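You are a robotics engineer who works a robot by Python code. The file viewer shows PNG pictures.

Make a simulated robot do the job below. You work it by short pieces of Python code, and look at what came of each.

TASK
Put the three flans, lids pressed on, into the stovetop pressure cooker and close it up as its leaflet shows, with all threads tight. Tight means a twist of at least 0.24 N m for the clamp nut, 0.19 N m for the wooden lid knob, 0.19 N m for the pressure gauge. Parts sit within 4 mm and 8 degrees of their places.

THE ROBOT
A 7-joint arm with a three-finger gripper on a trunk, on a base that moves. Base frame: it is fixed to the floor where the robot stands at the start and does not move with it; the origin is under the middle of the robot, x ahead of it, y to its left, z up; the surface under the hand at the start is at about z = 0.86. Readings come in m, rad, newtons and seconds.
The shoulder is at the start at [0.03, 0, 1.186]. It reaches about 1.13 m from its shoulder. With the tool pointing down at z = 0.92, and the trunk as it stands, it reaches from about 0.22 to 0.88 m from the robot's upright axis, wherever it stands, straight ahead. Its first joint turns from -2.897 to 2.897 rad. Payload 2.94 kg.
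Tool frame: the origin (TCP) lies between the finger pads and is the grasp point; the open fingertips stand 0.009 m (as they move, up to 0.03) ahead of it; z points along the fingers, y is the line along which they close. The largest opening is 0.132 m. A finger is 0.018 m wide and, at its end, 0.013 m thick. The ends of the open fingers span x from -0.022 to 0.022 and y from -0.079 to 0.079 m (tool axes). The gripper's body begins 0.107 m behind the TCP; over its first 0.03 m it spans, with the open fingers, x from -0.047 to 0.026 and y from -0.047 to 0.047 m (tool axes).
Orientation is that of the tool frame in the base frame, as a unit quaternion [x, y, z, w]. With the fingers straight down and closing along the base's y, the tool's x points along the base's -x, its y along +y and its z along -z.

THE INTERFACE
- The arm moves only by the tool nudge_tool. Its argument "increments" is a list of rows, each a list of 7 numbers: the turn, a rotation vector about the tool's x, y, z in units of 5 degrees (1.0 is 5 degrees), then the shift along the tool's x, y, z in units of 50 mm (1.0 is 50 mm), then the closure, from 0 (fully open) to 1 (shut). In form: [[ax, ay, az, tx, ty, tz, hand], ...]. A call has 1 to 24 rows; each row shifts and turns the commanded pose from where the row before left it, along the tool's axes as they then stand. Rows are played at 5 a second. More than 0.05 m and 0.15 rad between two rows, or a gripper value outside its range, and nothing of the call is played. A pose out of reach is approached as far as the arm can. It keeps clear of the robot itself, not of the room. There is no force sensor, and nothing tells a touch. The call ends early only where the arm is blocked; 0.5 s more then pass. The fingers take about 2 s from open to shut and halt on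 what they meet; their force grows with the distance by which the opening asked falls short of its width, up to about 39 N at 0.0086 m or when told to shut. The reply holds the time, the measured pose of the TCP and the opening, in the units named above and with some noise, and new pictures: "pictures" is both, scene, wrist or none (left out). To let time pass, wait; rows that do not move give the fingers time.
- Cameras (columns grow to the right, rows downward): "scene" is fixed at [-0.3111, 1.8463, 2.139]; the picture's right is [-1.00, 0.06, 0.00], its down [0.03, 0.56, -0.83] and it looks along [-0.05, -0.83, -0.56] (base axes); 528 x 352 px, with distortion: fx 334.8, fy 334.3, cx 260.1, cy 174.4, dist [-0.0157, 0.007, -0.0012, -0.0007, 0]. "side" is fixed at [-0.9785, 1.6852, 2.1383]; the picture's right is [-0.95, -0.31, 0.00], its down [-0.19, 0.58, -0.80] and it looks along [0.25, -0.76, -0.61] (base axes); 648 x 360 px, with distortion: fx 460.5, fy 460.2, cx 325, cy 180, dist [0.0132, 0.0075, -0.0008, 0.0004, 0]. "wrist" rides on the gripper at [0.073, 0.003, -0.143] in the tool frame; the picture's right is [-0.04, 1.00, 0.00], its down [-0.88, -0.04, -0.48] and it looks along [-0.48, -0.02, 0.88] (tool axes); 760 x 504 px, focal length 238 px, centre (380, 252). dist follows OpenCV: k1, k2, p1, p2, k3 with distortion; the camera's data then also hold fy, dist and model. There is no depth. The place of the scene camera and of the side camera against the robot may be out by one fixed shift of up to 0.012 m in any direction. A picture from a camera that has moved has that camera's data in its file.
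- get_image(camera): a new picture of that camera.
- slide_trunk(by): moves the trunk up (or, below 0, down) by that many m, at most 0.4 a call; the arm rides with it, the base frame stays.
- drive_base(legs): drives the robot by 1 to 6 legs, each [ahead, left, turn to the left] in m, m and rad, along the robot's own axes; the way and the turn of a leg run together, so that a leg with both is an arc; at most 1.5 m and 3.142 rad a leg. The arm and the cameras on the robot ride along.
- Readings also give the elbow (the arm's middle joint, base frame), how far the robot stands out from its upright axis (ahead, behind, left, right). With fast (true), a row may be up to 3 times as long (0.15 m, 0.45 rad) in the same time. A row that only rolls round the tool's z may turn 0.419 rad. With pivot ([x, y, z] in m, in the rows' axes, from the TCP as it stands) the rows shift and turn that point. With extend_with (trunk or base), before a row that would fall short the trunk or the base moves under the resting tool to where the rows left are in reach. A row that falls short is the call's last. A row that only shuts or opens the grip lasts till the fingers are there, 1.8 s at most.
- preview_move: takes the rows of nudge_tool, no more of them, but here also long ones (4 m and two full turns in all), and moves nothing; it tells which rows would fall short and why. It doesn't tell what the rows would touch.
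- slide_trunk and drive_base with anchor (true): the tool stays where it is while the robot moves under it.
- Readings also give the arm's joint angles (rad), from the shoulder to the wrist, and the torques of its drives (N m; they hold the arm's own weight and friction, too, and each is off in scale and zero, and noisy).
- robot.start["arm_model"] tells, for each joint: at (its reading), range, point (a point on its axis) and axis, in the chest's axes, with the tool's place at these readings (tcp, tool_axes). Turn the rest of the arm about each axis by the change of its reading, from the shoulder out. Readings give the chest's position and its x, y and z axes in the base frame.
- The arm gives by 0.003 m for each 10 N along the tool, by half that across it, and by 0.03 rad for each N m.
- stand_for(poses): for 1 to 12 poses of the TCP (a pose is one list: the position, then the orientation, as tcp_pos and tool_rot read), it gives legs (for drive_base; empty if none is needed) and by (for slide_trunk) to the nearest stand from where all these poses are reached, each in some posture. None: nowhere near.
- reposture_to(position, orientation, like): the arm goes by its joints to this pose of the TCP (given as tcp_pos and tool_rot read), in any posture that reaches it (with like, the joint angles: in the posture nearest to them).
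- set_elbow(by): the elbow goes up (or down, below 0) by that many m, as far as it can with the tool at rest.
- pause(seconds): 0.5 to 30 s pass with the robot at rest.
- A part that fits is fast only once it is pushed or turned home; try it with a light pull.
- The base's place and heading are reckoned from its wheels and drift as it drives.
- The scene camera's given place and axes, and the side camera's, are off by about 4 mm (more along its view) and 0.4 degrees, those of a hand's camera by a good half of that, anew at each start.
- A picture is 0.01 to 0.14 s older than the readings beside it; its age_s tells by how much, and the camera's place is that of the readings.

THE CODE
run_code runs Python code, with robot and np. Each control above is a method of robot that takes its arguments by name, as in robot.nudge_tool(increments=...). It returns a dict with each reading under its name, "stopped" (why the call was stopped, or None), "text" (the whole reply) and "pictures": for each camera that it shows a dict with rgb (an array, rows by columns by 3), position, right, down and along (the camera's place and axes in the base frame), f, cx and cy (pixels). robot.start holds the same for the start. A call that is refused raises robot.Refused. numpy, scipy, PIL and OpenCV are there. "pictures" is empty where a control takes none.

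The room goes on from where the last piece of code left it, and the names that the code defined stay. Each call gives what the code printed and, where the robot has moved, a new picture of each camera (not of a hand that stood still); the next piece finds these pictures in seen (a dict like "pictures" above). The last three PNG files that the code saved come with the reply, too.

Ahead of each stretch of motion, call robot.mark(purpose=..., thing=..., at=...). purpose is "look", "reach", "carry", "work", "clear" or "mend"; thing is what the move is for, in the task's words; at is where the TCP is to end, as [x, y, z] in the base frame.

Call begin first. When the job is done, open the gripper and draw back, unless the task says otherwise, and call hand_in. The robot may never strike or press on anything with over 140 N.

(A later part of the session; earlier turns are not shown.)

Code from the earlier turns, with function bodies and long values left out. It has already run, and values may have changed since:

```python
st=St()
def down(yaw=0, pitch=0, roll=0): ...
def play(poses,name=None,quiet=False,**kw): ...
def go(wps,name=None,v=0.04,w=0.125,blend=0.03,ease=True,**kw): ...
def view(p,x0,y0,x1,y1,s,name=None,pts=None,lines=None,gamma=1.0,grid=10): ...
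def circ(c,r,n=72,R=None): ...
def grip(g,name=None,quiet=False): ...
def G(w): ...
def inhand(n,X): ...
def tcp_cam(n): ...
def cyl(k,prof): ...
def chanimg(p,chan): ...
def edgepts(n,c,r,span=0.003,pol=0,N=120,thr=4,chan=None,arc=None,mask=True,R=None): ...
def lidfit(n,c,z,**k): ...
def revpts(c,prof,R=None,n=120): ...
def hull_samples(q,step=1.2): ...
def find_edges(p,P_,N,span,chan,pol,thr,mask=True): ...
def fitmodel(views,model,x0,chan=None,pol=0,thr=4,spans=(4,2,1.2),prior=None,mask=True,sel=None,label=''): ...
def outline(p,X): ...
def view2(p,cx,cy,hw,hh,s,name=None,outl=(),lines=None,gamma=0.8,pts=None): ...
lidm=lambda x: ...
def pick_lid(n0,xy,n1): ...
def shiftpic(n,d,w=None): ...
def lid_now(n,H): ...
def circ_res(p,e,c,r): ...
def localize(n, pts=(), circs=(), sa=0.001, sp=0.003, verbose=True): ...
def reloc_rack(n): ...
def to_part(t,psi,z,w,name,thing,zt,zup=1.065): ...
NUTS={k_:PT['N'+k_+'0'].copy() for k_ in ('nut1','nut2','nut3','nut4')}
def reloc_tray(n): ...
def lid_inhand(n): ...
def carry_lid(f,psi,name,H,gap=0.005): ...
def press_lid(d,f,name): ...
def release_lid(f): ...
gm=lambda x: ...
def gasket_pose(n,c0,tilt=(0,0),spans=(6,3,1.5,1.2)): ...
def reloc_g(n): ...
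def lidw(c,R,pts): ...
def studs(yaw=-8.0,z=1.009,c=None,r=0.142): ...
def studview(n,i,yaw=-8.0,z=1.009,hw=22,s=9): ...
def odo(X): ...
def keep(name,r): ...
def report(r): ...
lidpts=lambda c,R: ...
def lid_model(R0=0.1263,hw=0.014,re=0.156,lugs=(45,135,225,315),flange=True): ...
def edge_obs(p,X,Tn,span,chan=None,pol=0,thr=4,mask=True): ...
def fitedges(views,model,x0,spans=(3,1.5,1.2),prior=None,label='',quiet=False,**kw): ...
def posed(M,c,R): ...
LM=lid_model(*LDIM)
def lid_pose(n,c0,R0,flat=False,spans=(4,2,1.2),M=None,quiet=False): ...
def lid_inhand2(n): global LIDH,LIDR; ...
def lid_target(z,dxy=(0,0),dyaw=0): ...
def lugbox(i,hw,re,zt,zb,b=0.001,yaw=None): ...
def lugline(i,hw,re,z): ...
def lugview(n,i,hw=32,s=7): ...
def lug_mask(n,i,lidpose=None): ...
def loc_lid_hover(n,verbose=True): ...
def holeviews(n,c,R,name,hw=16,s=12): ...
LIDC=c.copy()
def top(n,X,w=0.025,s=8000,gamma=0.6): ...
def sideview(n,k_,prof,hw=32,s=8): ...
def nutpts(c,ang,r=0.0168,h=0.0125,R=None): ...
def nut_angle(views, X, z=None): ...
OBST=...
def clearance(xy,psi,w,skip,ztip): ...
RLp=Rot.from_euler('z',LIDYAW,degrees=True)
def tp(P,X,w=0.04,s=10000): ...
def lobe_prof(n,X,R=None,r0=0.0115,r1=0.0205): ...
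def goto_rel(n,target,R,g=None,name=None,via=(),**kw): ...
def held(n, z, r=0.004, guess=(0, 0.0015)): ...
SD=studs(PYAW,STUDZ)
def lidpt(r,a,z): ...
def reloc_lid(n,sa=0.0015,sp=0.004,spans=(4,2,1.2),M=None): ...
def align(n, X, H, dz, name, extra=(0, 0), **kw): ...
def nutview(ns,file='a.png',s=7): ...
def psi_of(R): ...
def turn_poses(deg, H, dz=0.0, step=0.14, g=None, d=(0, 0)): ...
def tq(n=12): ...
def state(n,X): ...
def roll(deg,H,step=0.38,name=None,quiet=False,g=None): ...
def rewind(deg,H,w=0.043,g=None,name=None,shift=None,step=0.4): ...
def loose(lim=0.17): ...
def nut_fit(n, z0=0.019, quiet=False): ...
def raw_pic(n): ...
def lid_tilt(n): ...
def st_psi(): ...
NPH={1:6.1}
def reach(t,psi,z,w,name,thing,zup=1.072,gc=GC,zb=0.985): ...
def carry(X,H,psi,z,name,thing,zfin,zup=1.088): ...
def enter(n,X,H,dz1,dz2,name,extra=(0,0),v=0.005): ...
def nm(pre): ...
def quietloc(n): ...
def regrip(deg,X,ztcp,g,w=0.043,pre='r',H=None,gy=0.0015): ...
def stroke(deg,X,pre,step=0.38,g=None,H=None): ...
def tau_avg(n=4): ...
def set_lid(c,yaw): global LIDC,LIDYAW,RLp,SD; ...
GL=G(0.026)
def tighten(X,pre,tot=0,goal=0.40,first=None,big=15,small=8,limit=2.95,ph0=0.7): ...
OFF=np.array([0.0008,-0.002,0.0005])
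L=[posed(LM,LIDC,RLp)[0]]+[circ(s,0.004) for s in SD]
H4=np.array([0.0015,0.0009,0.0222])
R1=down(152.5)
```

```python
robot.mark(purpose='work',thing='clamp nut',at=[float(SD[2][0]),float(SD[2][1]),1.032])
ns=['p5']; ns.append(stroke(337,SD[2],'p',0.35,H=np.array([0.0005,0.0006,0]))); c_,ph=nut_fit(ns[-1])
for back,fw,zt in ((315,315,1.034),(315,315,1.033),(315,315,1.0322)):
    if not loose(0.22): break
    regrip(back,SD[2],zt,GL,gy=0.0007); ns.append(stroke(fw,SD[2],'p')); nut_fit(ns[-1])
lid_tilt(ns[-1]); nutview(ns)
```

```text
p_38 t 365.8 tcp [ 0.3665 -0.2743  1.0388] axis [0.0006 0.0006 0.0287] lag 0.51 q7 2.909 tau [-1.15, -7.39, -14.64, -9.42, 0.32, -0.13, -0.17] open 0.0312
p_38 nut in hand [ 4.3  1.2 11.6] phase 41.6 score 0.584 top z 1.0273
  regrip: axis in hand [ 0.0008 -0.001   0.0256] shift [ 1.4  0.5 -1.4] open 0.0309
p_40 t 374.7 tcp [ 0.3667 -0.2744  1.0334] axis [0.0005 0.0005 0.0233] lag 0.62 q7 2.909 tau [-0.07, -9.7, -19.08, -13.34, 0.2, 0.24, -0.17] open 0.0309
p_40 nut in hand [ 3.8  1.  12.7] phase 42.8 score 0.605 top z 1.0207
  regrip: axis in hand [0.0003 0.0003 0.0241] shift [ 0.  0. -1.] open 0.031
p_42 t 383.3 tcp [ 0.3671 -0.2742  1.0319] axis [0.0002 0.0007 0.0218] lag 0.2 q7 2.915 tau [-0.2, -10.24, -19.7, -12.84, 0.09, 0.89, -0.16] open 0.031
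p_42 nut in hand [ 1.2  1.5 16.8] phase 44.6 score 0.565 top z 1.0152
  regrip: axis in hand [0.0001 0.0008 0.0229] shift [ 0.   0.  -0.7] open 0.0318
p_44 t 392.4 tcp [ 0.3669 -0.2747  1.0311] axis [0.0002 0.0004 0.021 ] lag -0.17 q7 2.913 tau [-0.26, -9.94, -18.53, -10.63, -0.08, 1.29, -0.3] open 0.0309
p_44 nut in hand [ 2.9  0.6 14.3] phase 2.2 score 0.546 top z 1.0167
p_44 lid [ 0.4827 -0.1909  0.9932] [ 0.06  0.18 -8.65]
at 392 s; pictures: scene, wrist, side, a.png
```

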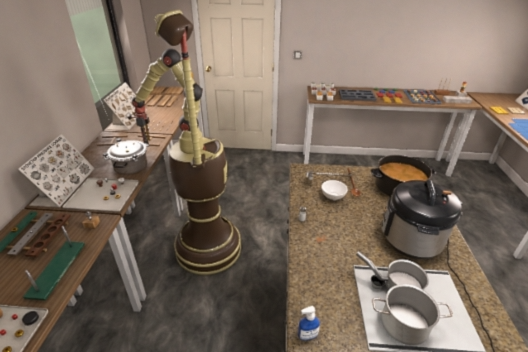

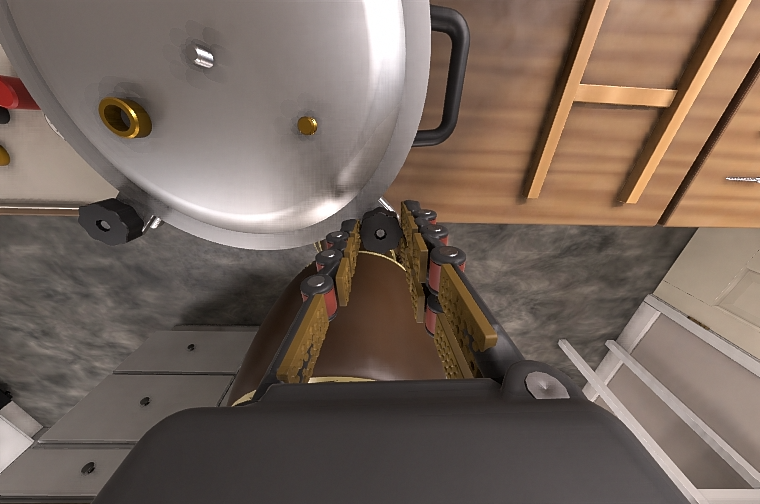

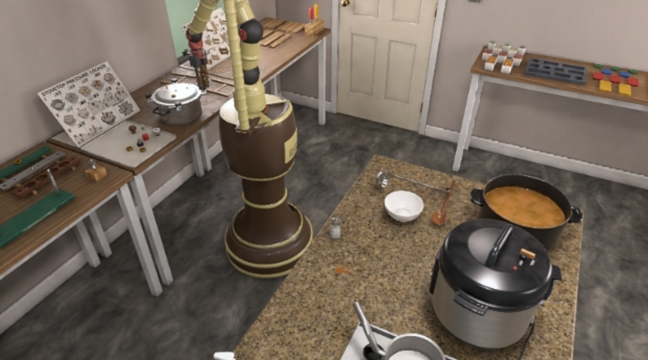

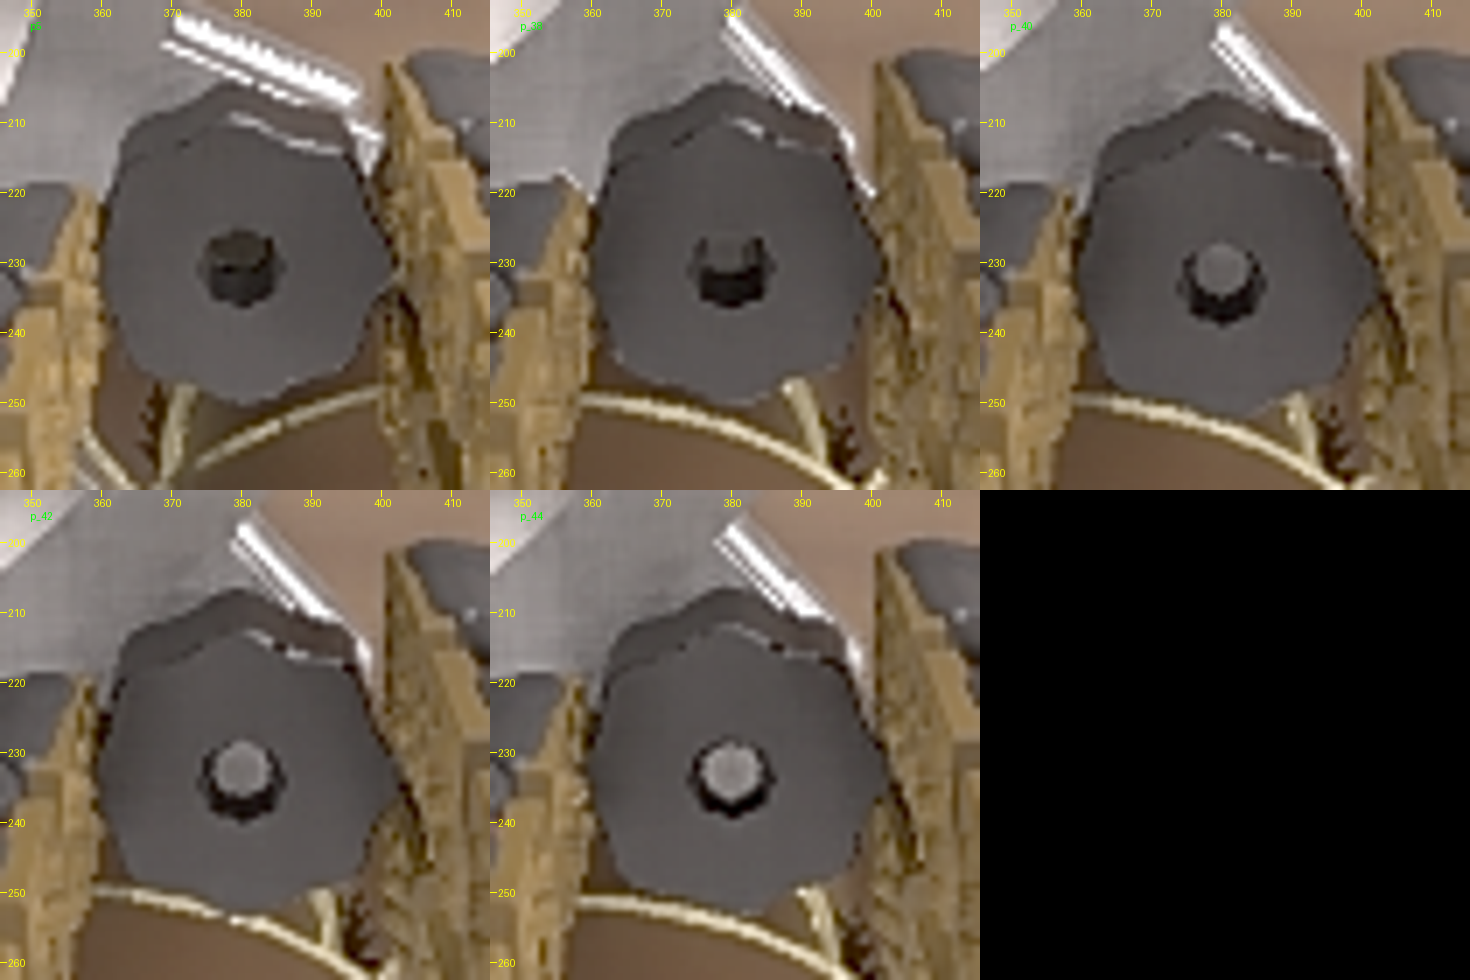

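```python
regrip(315,SD[2],1.0318,1.0,gy=0.0007)
ns=tighten(SD[2],'p',first=110,big=20,ph0=0)
lid_tilt(ns[-1]); nutview(ns[-6:])
```

```text
regrip: axis in hand [ 0.0004 -0.0002  0.0228] shift [ 0.7  0.  -0.9] open 0.0316
p_46 t 399.2 tcp [ 0.3684 -0.275   1.0302] axis [0.0011 0.0004 0.0201] lag 0.37 q7 -0.674 tau [0.83, -11.6, -20.17, -13.79, -0.28, -0.46, -0.11] open 0.0313
p_47 t 400.2 tcp [ 0.367  -0.2758  1.0306] axis [-0.0001  0.0008  0.0205] lag 0.37 q7 -0.328 tau [0.62, -11.34, -20.07, -13.12, -0.09, 0.37, -0.15] open 0.0313
     turned 130 twist 0.0 phase 0.9
p_48 t 401.1 tcp [ 0.3671 -0.2766  1.0307] axis [0.0005 0.0015 0.0207] lag 0.29 q7 0.019 tau [0.5, -11.29, -20.25, -13.0, 0.07, 0.39, 0.03] open 0.0313
     turned 150 twist 0.18 phase -0.1
p_49 t 402.2 tcp [ 0.3664 -0.2762  1.0304] axis [0.0002 0.0012 0.0203] lag 0.34 q7 0.367 tau [-0.7, -11.31, -20.35, -13.25, 0.33, 0.53, -0.01] open 0.0313
     turned 170 twist 0.14 phase -0.1
p_50 t 403.1 tcp [ 0.366  -0.2757  1.0307] axis [0.0001 0.0013 0.0207] lag 0.79 q7 0.712 tau [-0.15, -11.0, -20.2, -13.08, 0.55, 0.89, 0.01] open 0.0313
     turned 190 twist 0.16 phase 1.0
p_51 t 404.0 tcp [ 0.366  -0.2756  1.0307] axis [0.0004 0.0012 0.0206] lag 0.96 q7 1.065 tau [-0.7, -10.66, -19.25, -12.14, 0.32, 0.61, 0.1] open 0.0313
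     turned 210 twist 0.25 phase 0.5
p_52 t 404.9 tcp [ 0.3653 -0.2747  1.0306] axis [-0.      0.0018  0.0205] lag 0.56 q7 1.414 tau [-0.52, -10.15, -19.43, -12.07, 0.42, 0.56, 0.26] open 0.0313
     turned 230 twist 0.41 phase -0.5
p_53 t 405.4 tcp [ 0.3655 -0.2746  1.0305] axis [0.0001 0.0016 0.0204] lag 0.93 q7 1.552 tau [-0.44, -9.78, -18.81, -12.51, 0.34, 0.74, 0.17] open 0.0313
     turned 238 twist 0.32 phase -0.5
p_54 t 405.9 tcp [ 0.3659 -0.2753  1.0303] axis [0.0007 0.001  0.0202] lag 1.04 q7 1.693 tau [-0.53, -10.8, -18.35, -11.93, 0.33, 0.42, 0.25] open 0.0313
     turned 246 twist 0.4 phase 1.3
p_55 t 406.6 tcp [ 0.3659 -0.2752  1.0303] axis [0.0008 0.0008 0.0202] lag 0.85 q7 1.838 tau [-0.18, -10.89, -18.91, -11.99, 0.46, 0.39, 0.31] open 0.0313
     turned 254 twist 0.46 phase -0.2
p_55 lid [ 0.4815 -0.1916  0.9924] [ 0.24  0.06 -8.73]
at 407 s; pictures: scene, wrist, side, a.png
```

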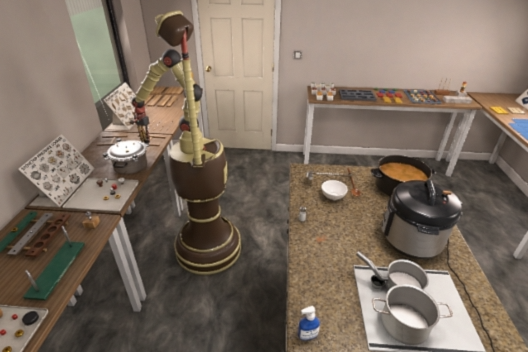

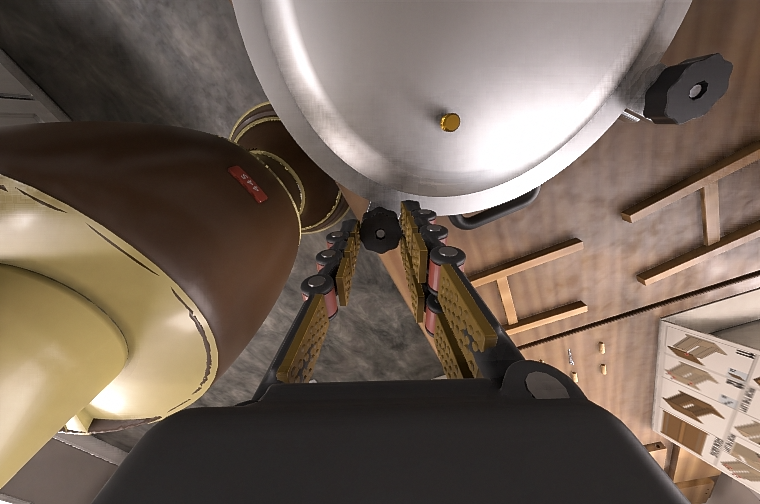

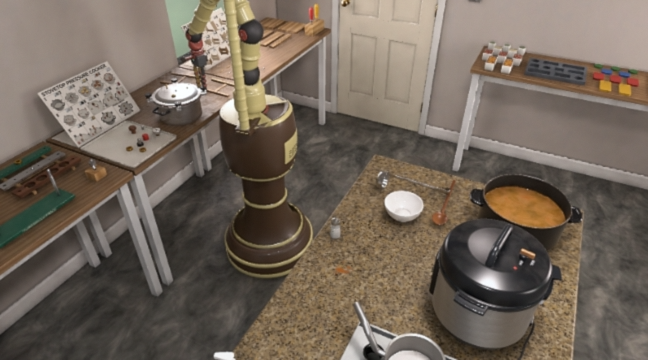

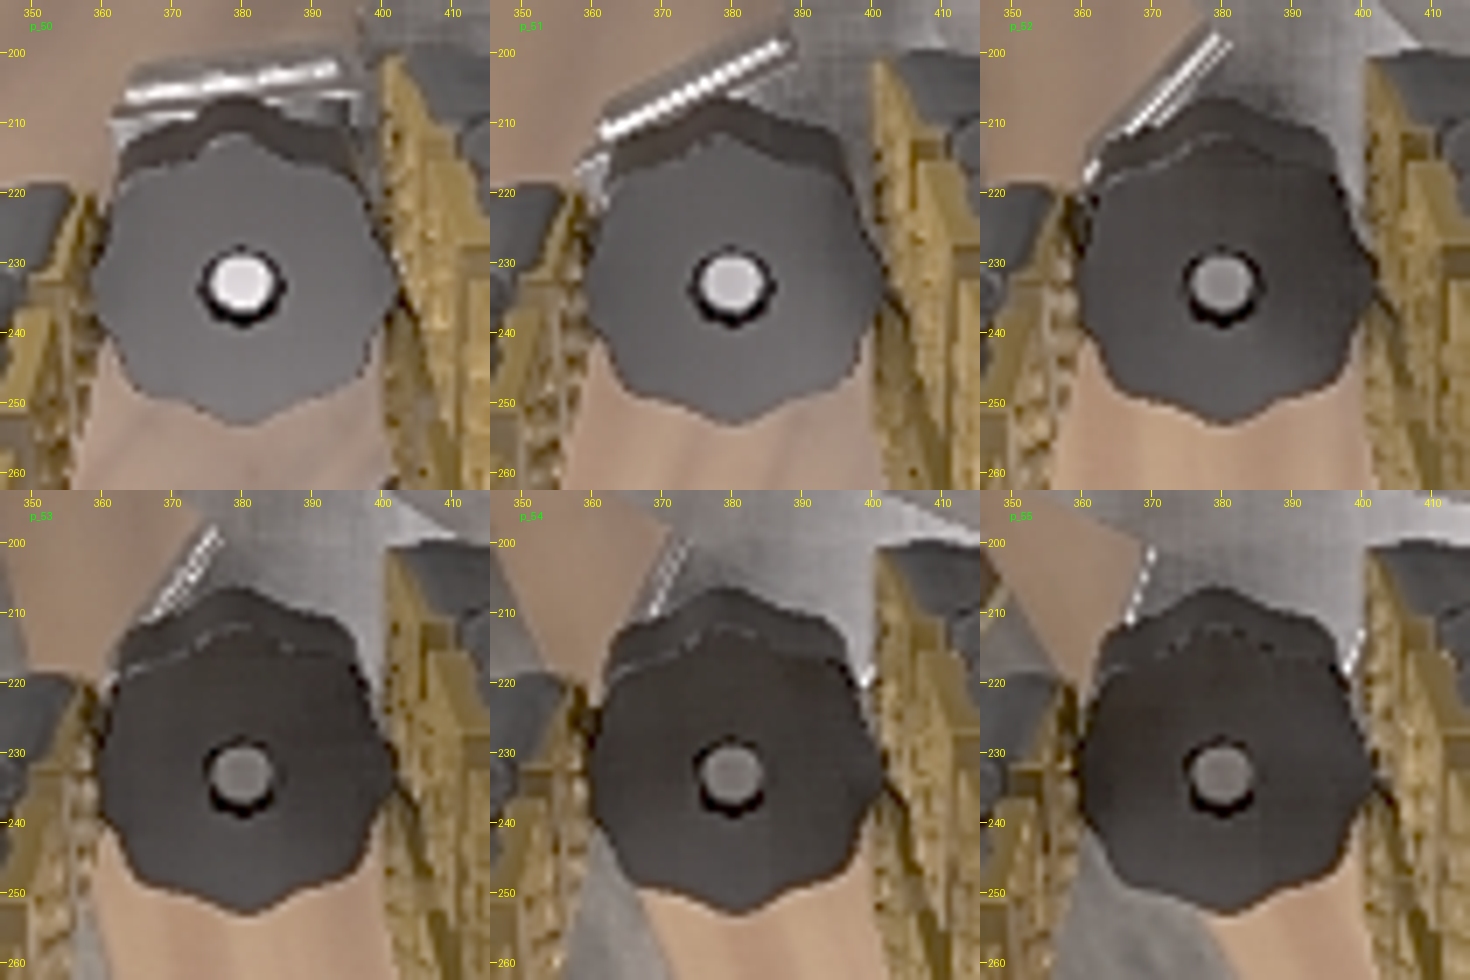

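```python
NPH[2]=(st_psi()-0.8,0.0)
robot.mark(purpose='clear',thing='clamp nut',at=[float(st.p[0]),float(st.p[1]),1.056])
grip(G(0.043),'p6'); print(st_psi()); lid_tilt('p6')
def hop(X,psi,z,name,thing='clamp nut',zup=1.058,w=0.043,gc=(0.0001,0.0007,0)):
    R1=down(psi); tt=np.r_[X[:2],z]-R1.apply(gc)+OFF; p=st.p.copy(); ps0=st_psi(); mid=lambda f: down(ps0+f*(psi-ps0))
    robot.mark(purpose='reach',thing=thing,at=[float(X[0]),float(X[1]),float(z)])
    dv=(tt-p)*[1,1,0]; dv/=np.linalg.norm(dv)
    a=np.r_[p[:2]+0.004*dv[:2],zup]; b=np.r_[tt[:2]-0.004*dv[:2],zup]
    return go([(np.r_[p[:2],p[2]+0.014],),(a,mid(0.04),G(w)),((a+b)/2+[0,0,0.003],mid(0.5)),(b,mid(0.96)),(tt+[0,0,0.014],R1),(tt,)],name,blend=0.02,w=0.135)
OFF=np.array([0.0005,-0.0015,0.0003]); CUR=SD[1]
hop(SD[1],-16.4,1.032,'q1')
reloc_lid('q1'); print(tcp_cam('q1')[0],'stud in hand',inhand('q1',SD[1]),st.p); lid_tilt('q1'); nut_fit('q1')
nutview(['p6','q1'])
```

```text
t 407.5 tcp [ 0.3661 -0.2775  1.031 ] err mm [ 0.  -1.9 -0.9] ang [-0.3  -0.42  0.12] open 0.0423 stop None
   q [0.305, -0.253, 0.588, 2.136, -0.003, 0.661, 1.852] tau [-0.62, -10.19, -18.63, -13.23, 0.28, -0.41, -0.16]
-123.49999999999996
p6 lid [ 0.4826 -0.192   0.9912] [-0.93  0.11 -9.21]
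t 411.3 tcp [ 0.3967 -0.079   1.0303] err mm [-1.7 -0.2 -2. ] ang [ 0.19 -0.26  0.32] open 0.0423 stop None
   q [-0.248, -0.192, 0.583, 2.07, 0.003, 0.674, 0.531] tau [-0.35, -11.77, -19.74, -12.68, 0.32, -0.31, -0.08]
lidloc q1 [0.02 0.03 0.02] [ 0.1  0.6 -0.5] 143 0.18
[ 0.3976 -0.0776  1.0299] stud in hand [0.     0.001  0.0198] [ 0.3984 -0.0788  1.0323]
q1 lid [ 0.4816 -0.1924  0.9921] [-0.03 -0.2  -9.3 ]
q1 nut in hand [ 2.4  1.1 14.5] phase 0.8 score 0.585 top z 1.0154
at 411 s; pictures: scene, wrist, side, a.png
```

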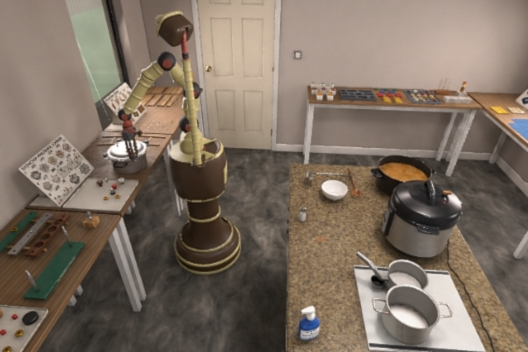

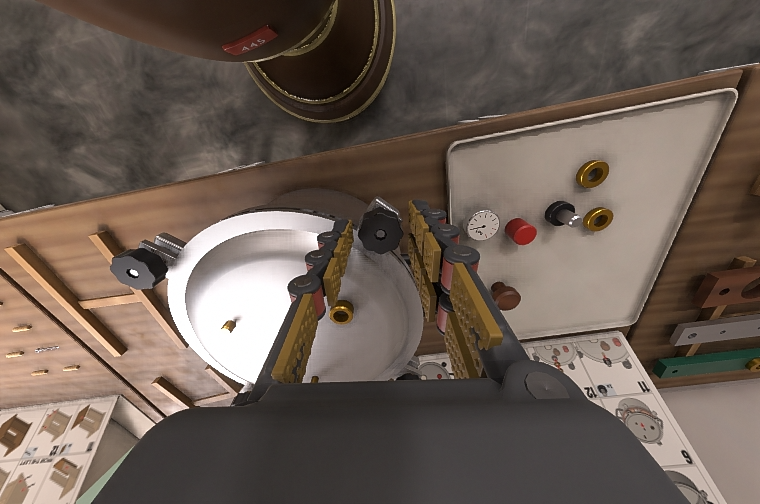

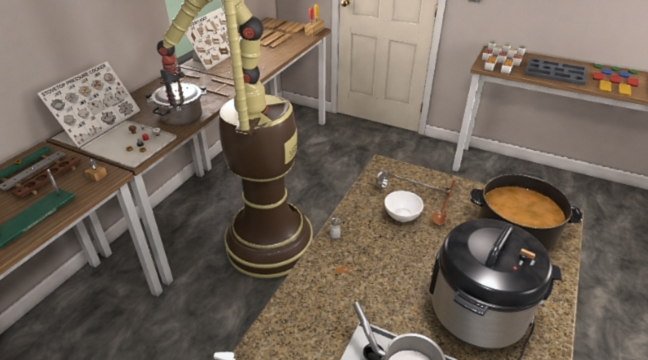

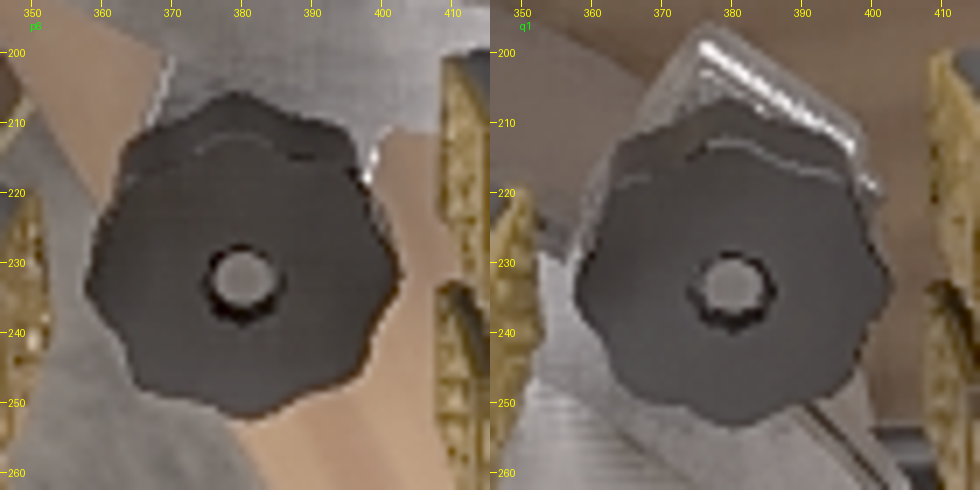

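```python
set_lid(LIDC,-9.2); CUR=SD[1]
robot.mark(purpose='work',thing='clamp nut',at=[float(SD[1][0]),float(SD[1][1]),1.031])
grip(1.0,quiet=True)
ns=tighten(SD[1],'q',big=20,ph0=0)
lid_tilt(ns[-1]); nutview(ns[-6:])
```

```text
q_56 t 413.4 tcp [ 0.3979 -0.0801  1.028 ] axis [0.0019 0.0033 0.0179] lag 0.19 q7 0.883 tau [0.9, -11.46, -19.95, -12.96, -0.08, 0.11, -0.21] open 0.0312
     turned 20 twist -0.06 phase 0.1
q_57 t 414.3 tcp [ 0.3969 -0.0771  1.0311] axis [-0.0001  0.0015  0.021 ] lag 0.33 q7 1.227 tau [-0.2, -11.12, -20.26, -13.75, 0.11, -0.09, 0.05] open 0.0312
     turned 40 twist 0.2 phase -1.3
q_58 t 415.3 tcp [ 0.3993 -0.0775  1.0293] axis [ 0.0013 -0.0007  0.0192] lag 0.56 q7 1.571 tau [0.97, -11.76, -20.8, -13.78, -0.08, 0.26, 0.0] open 0.0312
     turned 60 twist 0.15 phase 0.2
q_59 t 416.2 tcp [ 0.3974 -0.0762  1.0305] axis [0.     0.0009 0.0204] lag 0.52 q7 1.923 tau [-1.07, -12.14, -21.19, -13.92, 0.33, 0.19, 0.11] open 0.0312
     turned 80 twist 0.26 phase 0.3
q_60 t 417.2 tcp [ 0.3974 -0.0758  1.0309] axis [-0.0001  0.001   0.0208] lag 0.94 q7 2.269 tau [-1.17, -12.51, -20.91, -12.91, 0.78, 0.41, 0.15] open 0.0312
     turned 100 twist 0.3 phase 1.6
q_61 t 417.8 tcp [ 0.3974 -0.0758  1.0308] axis [0.     0.001  0.0207] lag 0.77 q7 2.414 tau [-0.99, -12.67, -21.02, -12.61, 0.77, 0.44, 0.27] open 0.0312
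     turned 108 twist 0.42 phase -0.1
q_62 t 418.3 tcp [ 0.3976 -0.0756  1.0305] axis [-0.0001  0.0009  0.0204] lag 1.1 q7 2.552 tau [-1.55, -11.92, -21.02, -13.54, 0.78, 0.66, 0.16] open 0.0312
     turned 116 twist 0.31 phase 0.4
q_63 t 418.9 tcp [ 0.3976 -0.0759  1.0305] axis [0.0003 0.0007 0.0204] lag 0.68 q7 2.697 tau [-1.43, -11.57, -20.27, -13.66, 0.51, -0.07, 0.24] open 0.0312
     turned 124 twist 0.39 phase 1.4
q_64 t 419.5 tcp [ 0.3979 -0.0757  1.0309] axis [-0.0001  0.0008  0.0208] lag 1.16 q7 2.822 tau [-0.75, -12.87, -20.62, -12.82, 0.8, 0.5, 0.21] open 0.0312
     turned 132 twist 0.36 phase -1.3
wrist range used up
q_64 lid [ 0.4822 -0.1923  0.9909] [-0.11  0.02 -9.07]
at 419 s; pictures: scene, wrist, side, a.png
```

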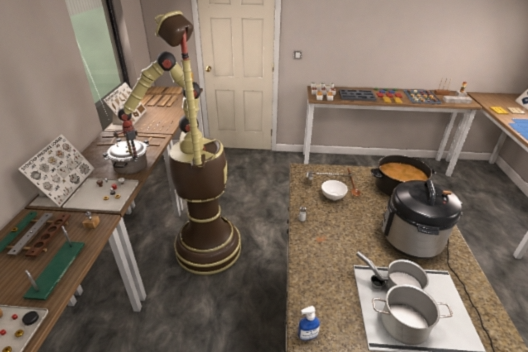

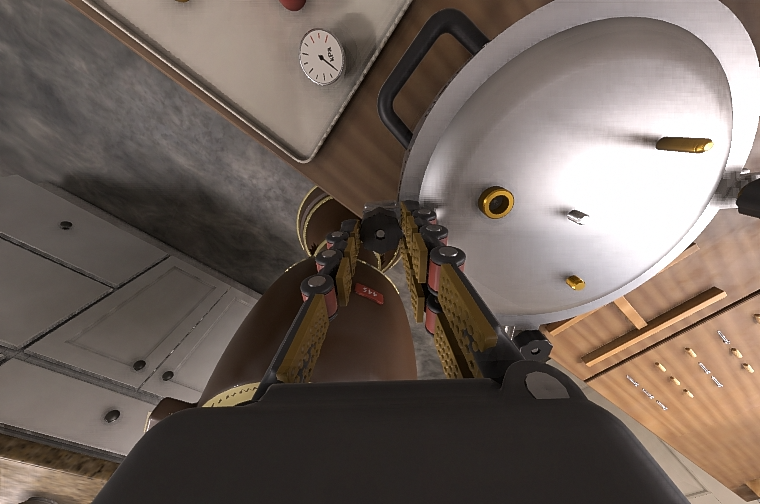

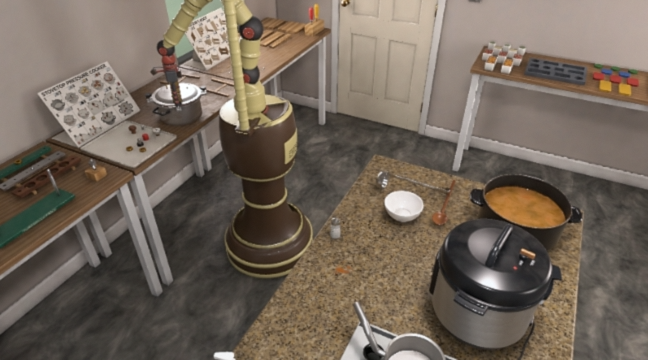

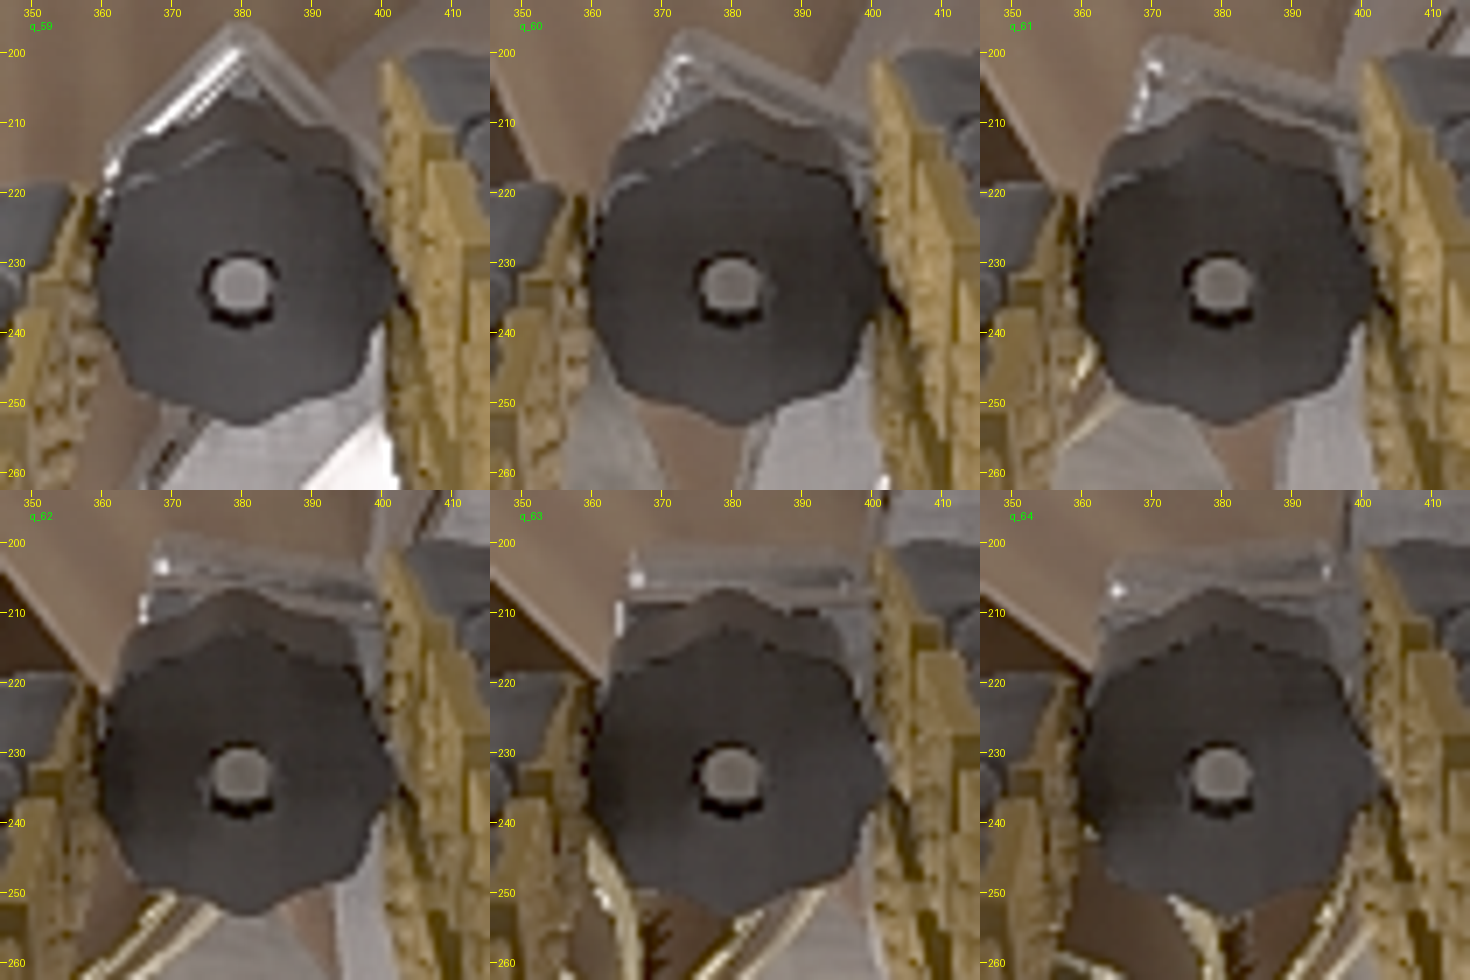

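```python
NPH[1]=(st_psi()-1.0,0.0)
robot.mark(purpose='clear',thing='clamp nut',at=[float(st.p[0]),float(st.p[1]),1.056])
grip(G(0.043),quiet=True); print(NPH)
CUR=SD[2]; OFF=np.array([-0.0003,-0.0012,0.0012])
hop(SD[2],NPH[2][0]+45,1.0315,'q2')
reloc_lid('q2'); print(tcp_cam('q2')[0],'stud in hand',inhand('q2',SD[2]),st.p); lid_tilt('q2'); nut_fit('q2')
nutview(['q2'])
```

```text
{1: (np.float64(-149.39999999999998), 0.0), 3: (np.float64(-125.80000000000001), 0.5), 0: (np.float64(-96.99999999999996), -0.7), 2: (np.float64(-124.29999999999995), 0.0)}
t 423.3 tcp [ 0.3655 -0.2769  1.0337] err mm [-0.5 -0.7  1. ] ang [0.   0.   0.07] open 0.0422 stop None
   q [0.307, -0.255, 0.583, 2.135, 0.0, 0.677, 1.079] tau [-1.14, -10.04, -19.26, -13.23, 0.28, -0.43, -0.12]
lidloc q2 [ 0.02  0.   -0.01] [-0.7  0.4 -1. ] 125 0.17
[ 0.3642 -0.2758  1.0331] stud in hand [0.0006 0.0029 0.023 ] [ 0.366  -0.2762  1.0327]
q2 lid [ 0.4822 -0.1916  0.9918] [-0.29 -0.36 -9.3 ]
q2 nut in hand [ 0.9  2.3 20.1] phase 42.4 score 0.589 top z 1.013
at 423 s; pictures: scene, wrist, side, a.png
```

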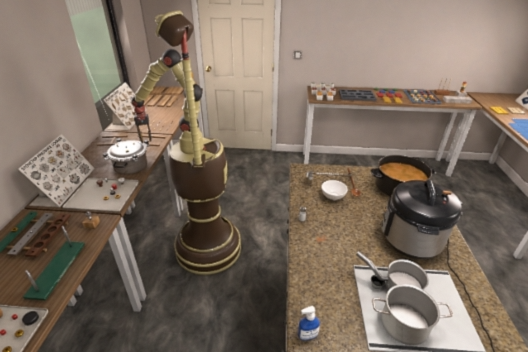

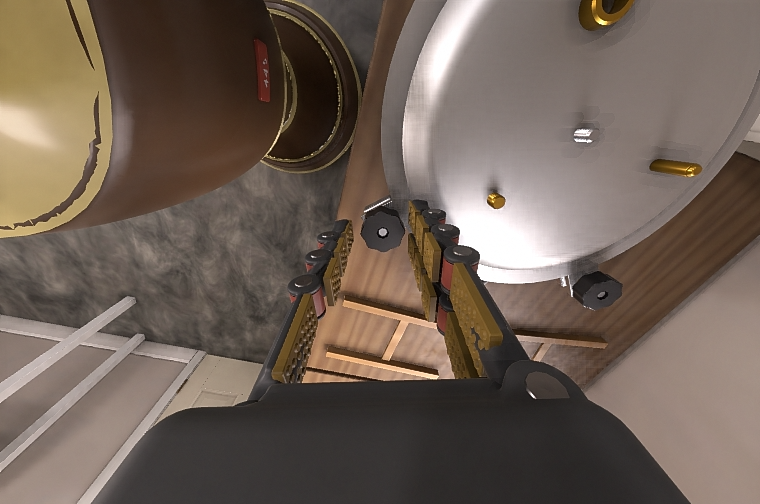

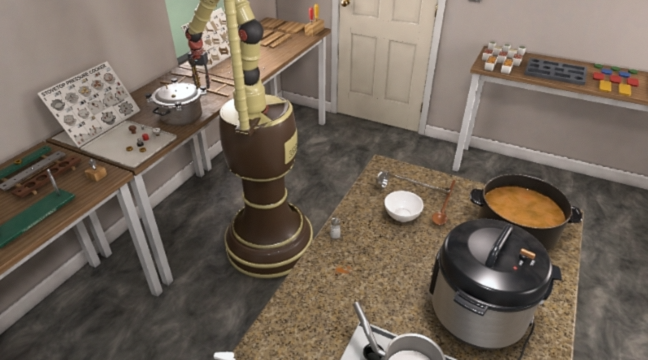

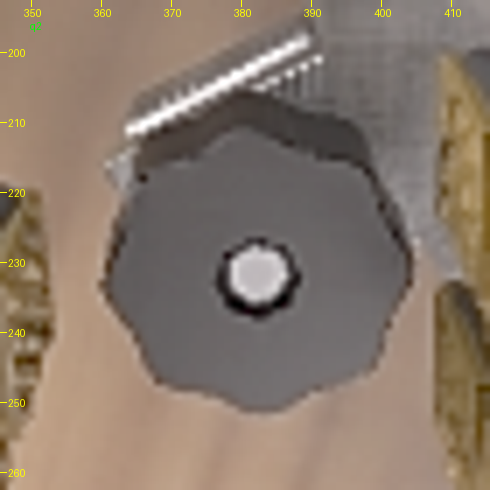

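```python
def centre_close(n,X,z=1.0315,gy=0.0008):
    p,R=tcp_cam(n); d=np.array(X)-(p+R.apply([0.0001,gy,0])); d[2]=z-p[2]; d=np.where(np.abs(d)<0.0005,0,d)*0.85
    print('shift',(d*1e3).round(1)); q=st.p+d
    play([(q,st.R,1.0),(q,st.R,1.0)],quiet=True)
robot.mark(purpose='work',thing='clamp nut',at=[float(SD[2][0]),float(SD[2][1]),1.031])
centre_close('q2',SD[2])
ns=tighten(SD[2],'q',big=10,small=7,ph0=0,goal=0.42)
lid_tilt(ns[-1]); nutview(ns[-6:])
```

```text
shift [ 1.7  0.7 -1.4]
q_65 t 425.1 tcp [ 0.3659 -0.2745  1.0316] axis [-0.0001  0.001   0.0215] lag 1.02 q7 1.244 tau [-0.82, -9.62, -18.67, -13.31, 0.62, -0.32, 0.3] open 0.0317
     turned 10 twist 0.45 phase -1.8
q_66 t 425.6 tcp [ 0.366  -0.2746  1.0316] axis [-0.      0.0009  0.0215] lag 0.99 q7 1.363 tau [0.13, -10.04, -18.49, -12.53, 0.42, -0.51, 0.38] open 0.0317
     turned 17 twist 0.53 phase -1.7
q_66 lid [ 0.4811 -0.1912  0.9906] [-0.34  0.05 -9.3 ]
at 426 s; pictures: scene, wrist, side, a.png
```

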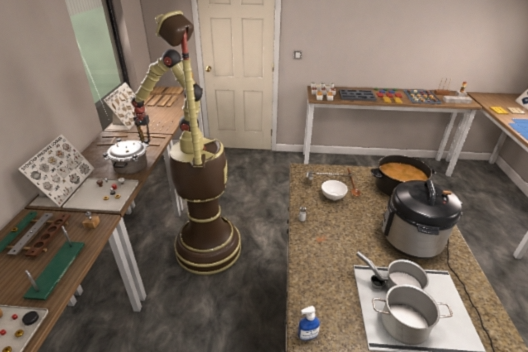

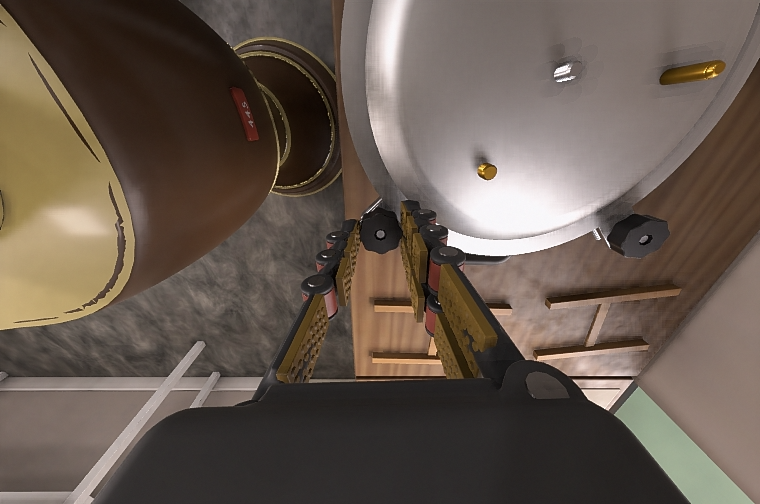

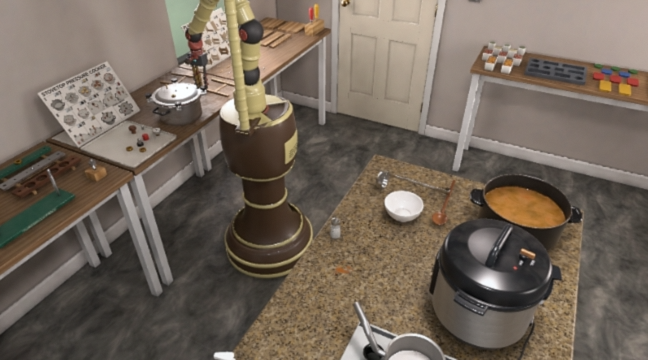

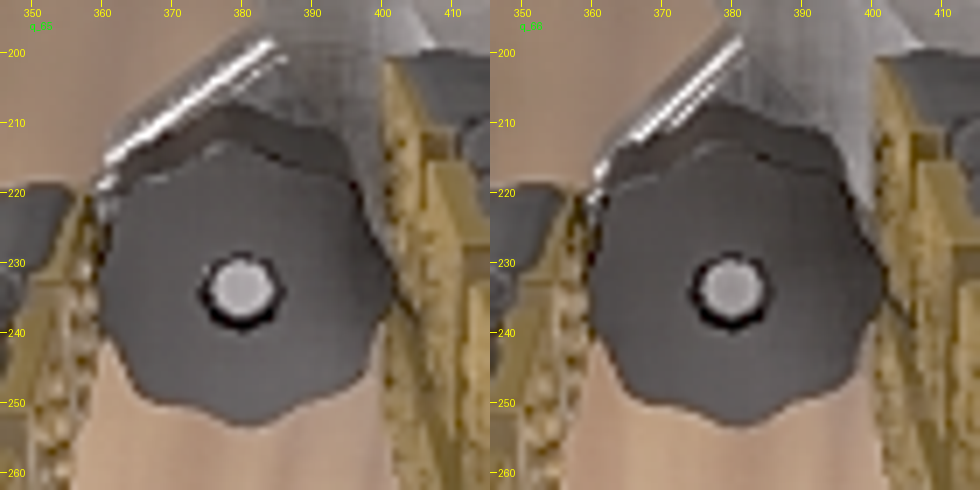

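```python
robot.mark(purpose='clear',thing='clamp nut',at=[float(st.p[0]),float(st.p[1]),1.056])
grip(G(0.043),quiet=True)
set_lid(LIDC,-9.3); CUR=SD[3]; OFF=np.array([-0.0003,-0.0016,0.0])
hop(SD[3],NPH[3][0]+90-0.5,1.0315,'q3')
reloc_lid('q3'); print(tcp_cam('q3')[0],'stud in hand',inhand('q3',SD[3]),st.p); lid_tilt('q3'); nut_fit('q3')
nutview(['q3'])
```

```text
t 429.8 tcp [ 0.565  -0.3074  1.0332] err mm [0.5 1.  1.7] ang [ 0.04 -0.25  0.09] open 0.0425 stop None
   q [0.255, 0.18, 0.496, 1.641, 0.003, 0.819, 0.375] tau [-1.26, -19.4, -24.52, -15.29, 0.18, -0.16, -0.14]
lidloc q3 [-0.01 -0.01  0.06] [-0.1 -0.4  0.5] 110 0.1
[ 0.5643 -0.308   1.0328] stud in hand [0.0004 0.0019 0.0227] [ 0.5645 -0.3084  1.0315]
q3 lid [ 0.4813 -0.191   0.9911] [-0.06 -0.21 -9.57]
q3 nut in hand [ 2.9  2.4 15.7] phase 43.6 score 0.58 top z 1.0171
at 430 s; pictures: scene, wrist, side, a.png
```

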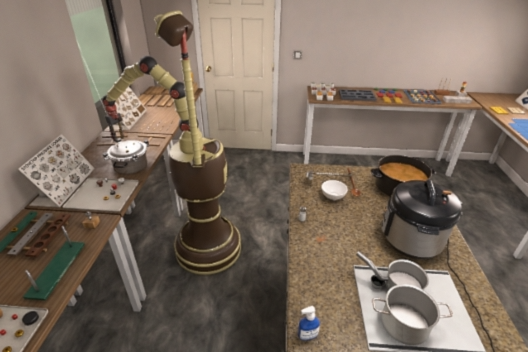

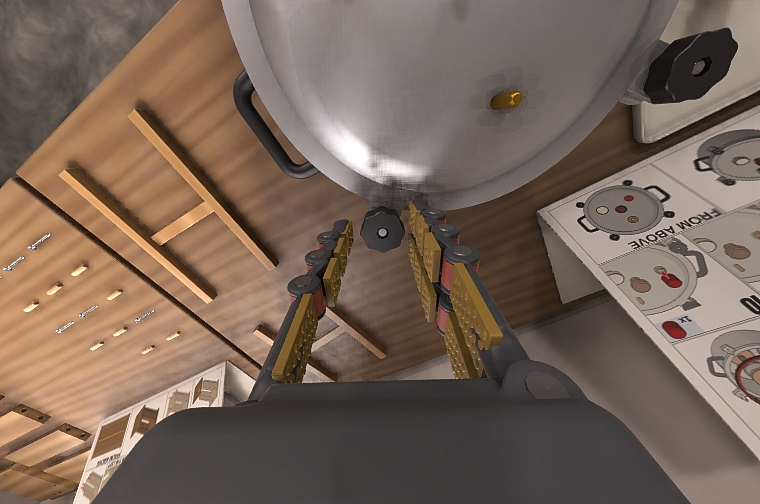

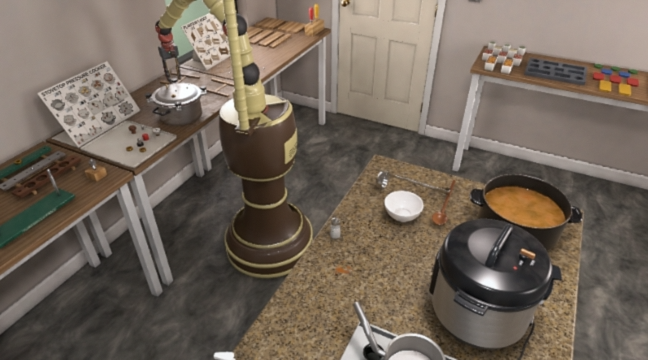

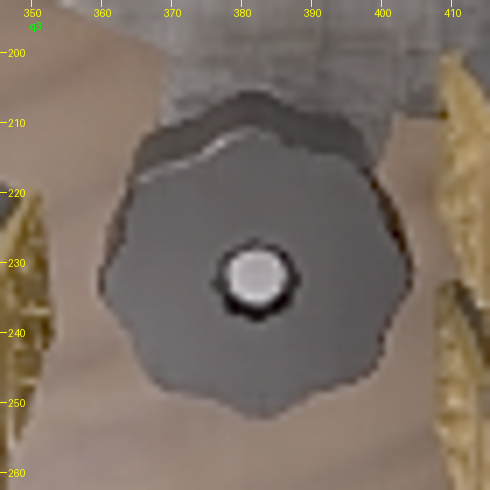

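```python
robot.mark(purpose='work',thing='clamp nut',at=[float(SD[3][0]),float(SD[3][1]),1.031])
centre_close('q3',SD[3],gy=0.0003)
ns=tighten(SD[3],'q',big=8,small=7,ph0=0,goal=0.41)
lid_tilt(ns[-1]); nutview(ns[-6:])
```

```text
shift [ 0.6  1.3 -1.1]
q_67 t 431.5 tcp [ 0.5655 -0.3072  1.0301] axis [0.001  0.0004 0.02  ] lag 0.83 q7 0.506 tau [-0.08, -19.9, -23.6, -13.45, 0.42, 0.35, 0.23] open 0.0312
     turned 8 twist 0.38 phase 0.1
q_68 t 432.1 tcp [ 0.5653 -0.3073  1.03  ] axis [0.0011 0.0005 0.0199] lag 0.82 q7 0.628 tau [0.09, -20.43, -24.17, -13.6, 0.41, 0.53, 0.19] open 0.0312
     turned 15 twist 0.34 phase -1.6
q_69 t 432.7 tcp [ 0.5651 -0.307   1.0304] axis [0.0007 0.0004 0.0203] lag 0.95 q7 0.749 tau [0.02, -19.98, -24.06, -13.74, 0.31, 0.64, 0.28] open 0.0312
     turned 22 twist 0.43 phase -2.4
q_70 t 433.3 tcp [ 0.5647 -0.3073  1.0303] axis [0.0008 0.0008 0.0202] lag 1.05 q7 0.869 tau [0.2, -19.8, -24.19, -13.86, 0.28, 0.72, 0.29] open 0.0312
     turned 29 twist 0.44 phase -2.8
q_70 lid [ 0.4811 -0.1887  0.9914] [-1.26 -1.22 -8.86]
at 433 s; pictures: scene, wrist, side, a.png
```

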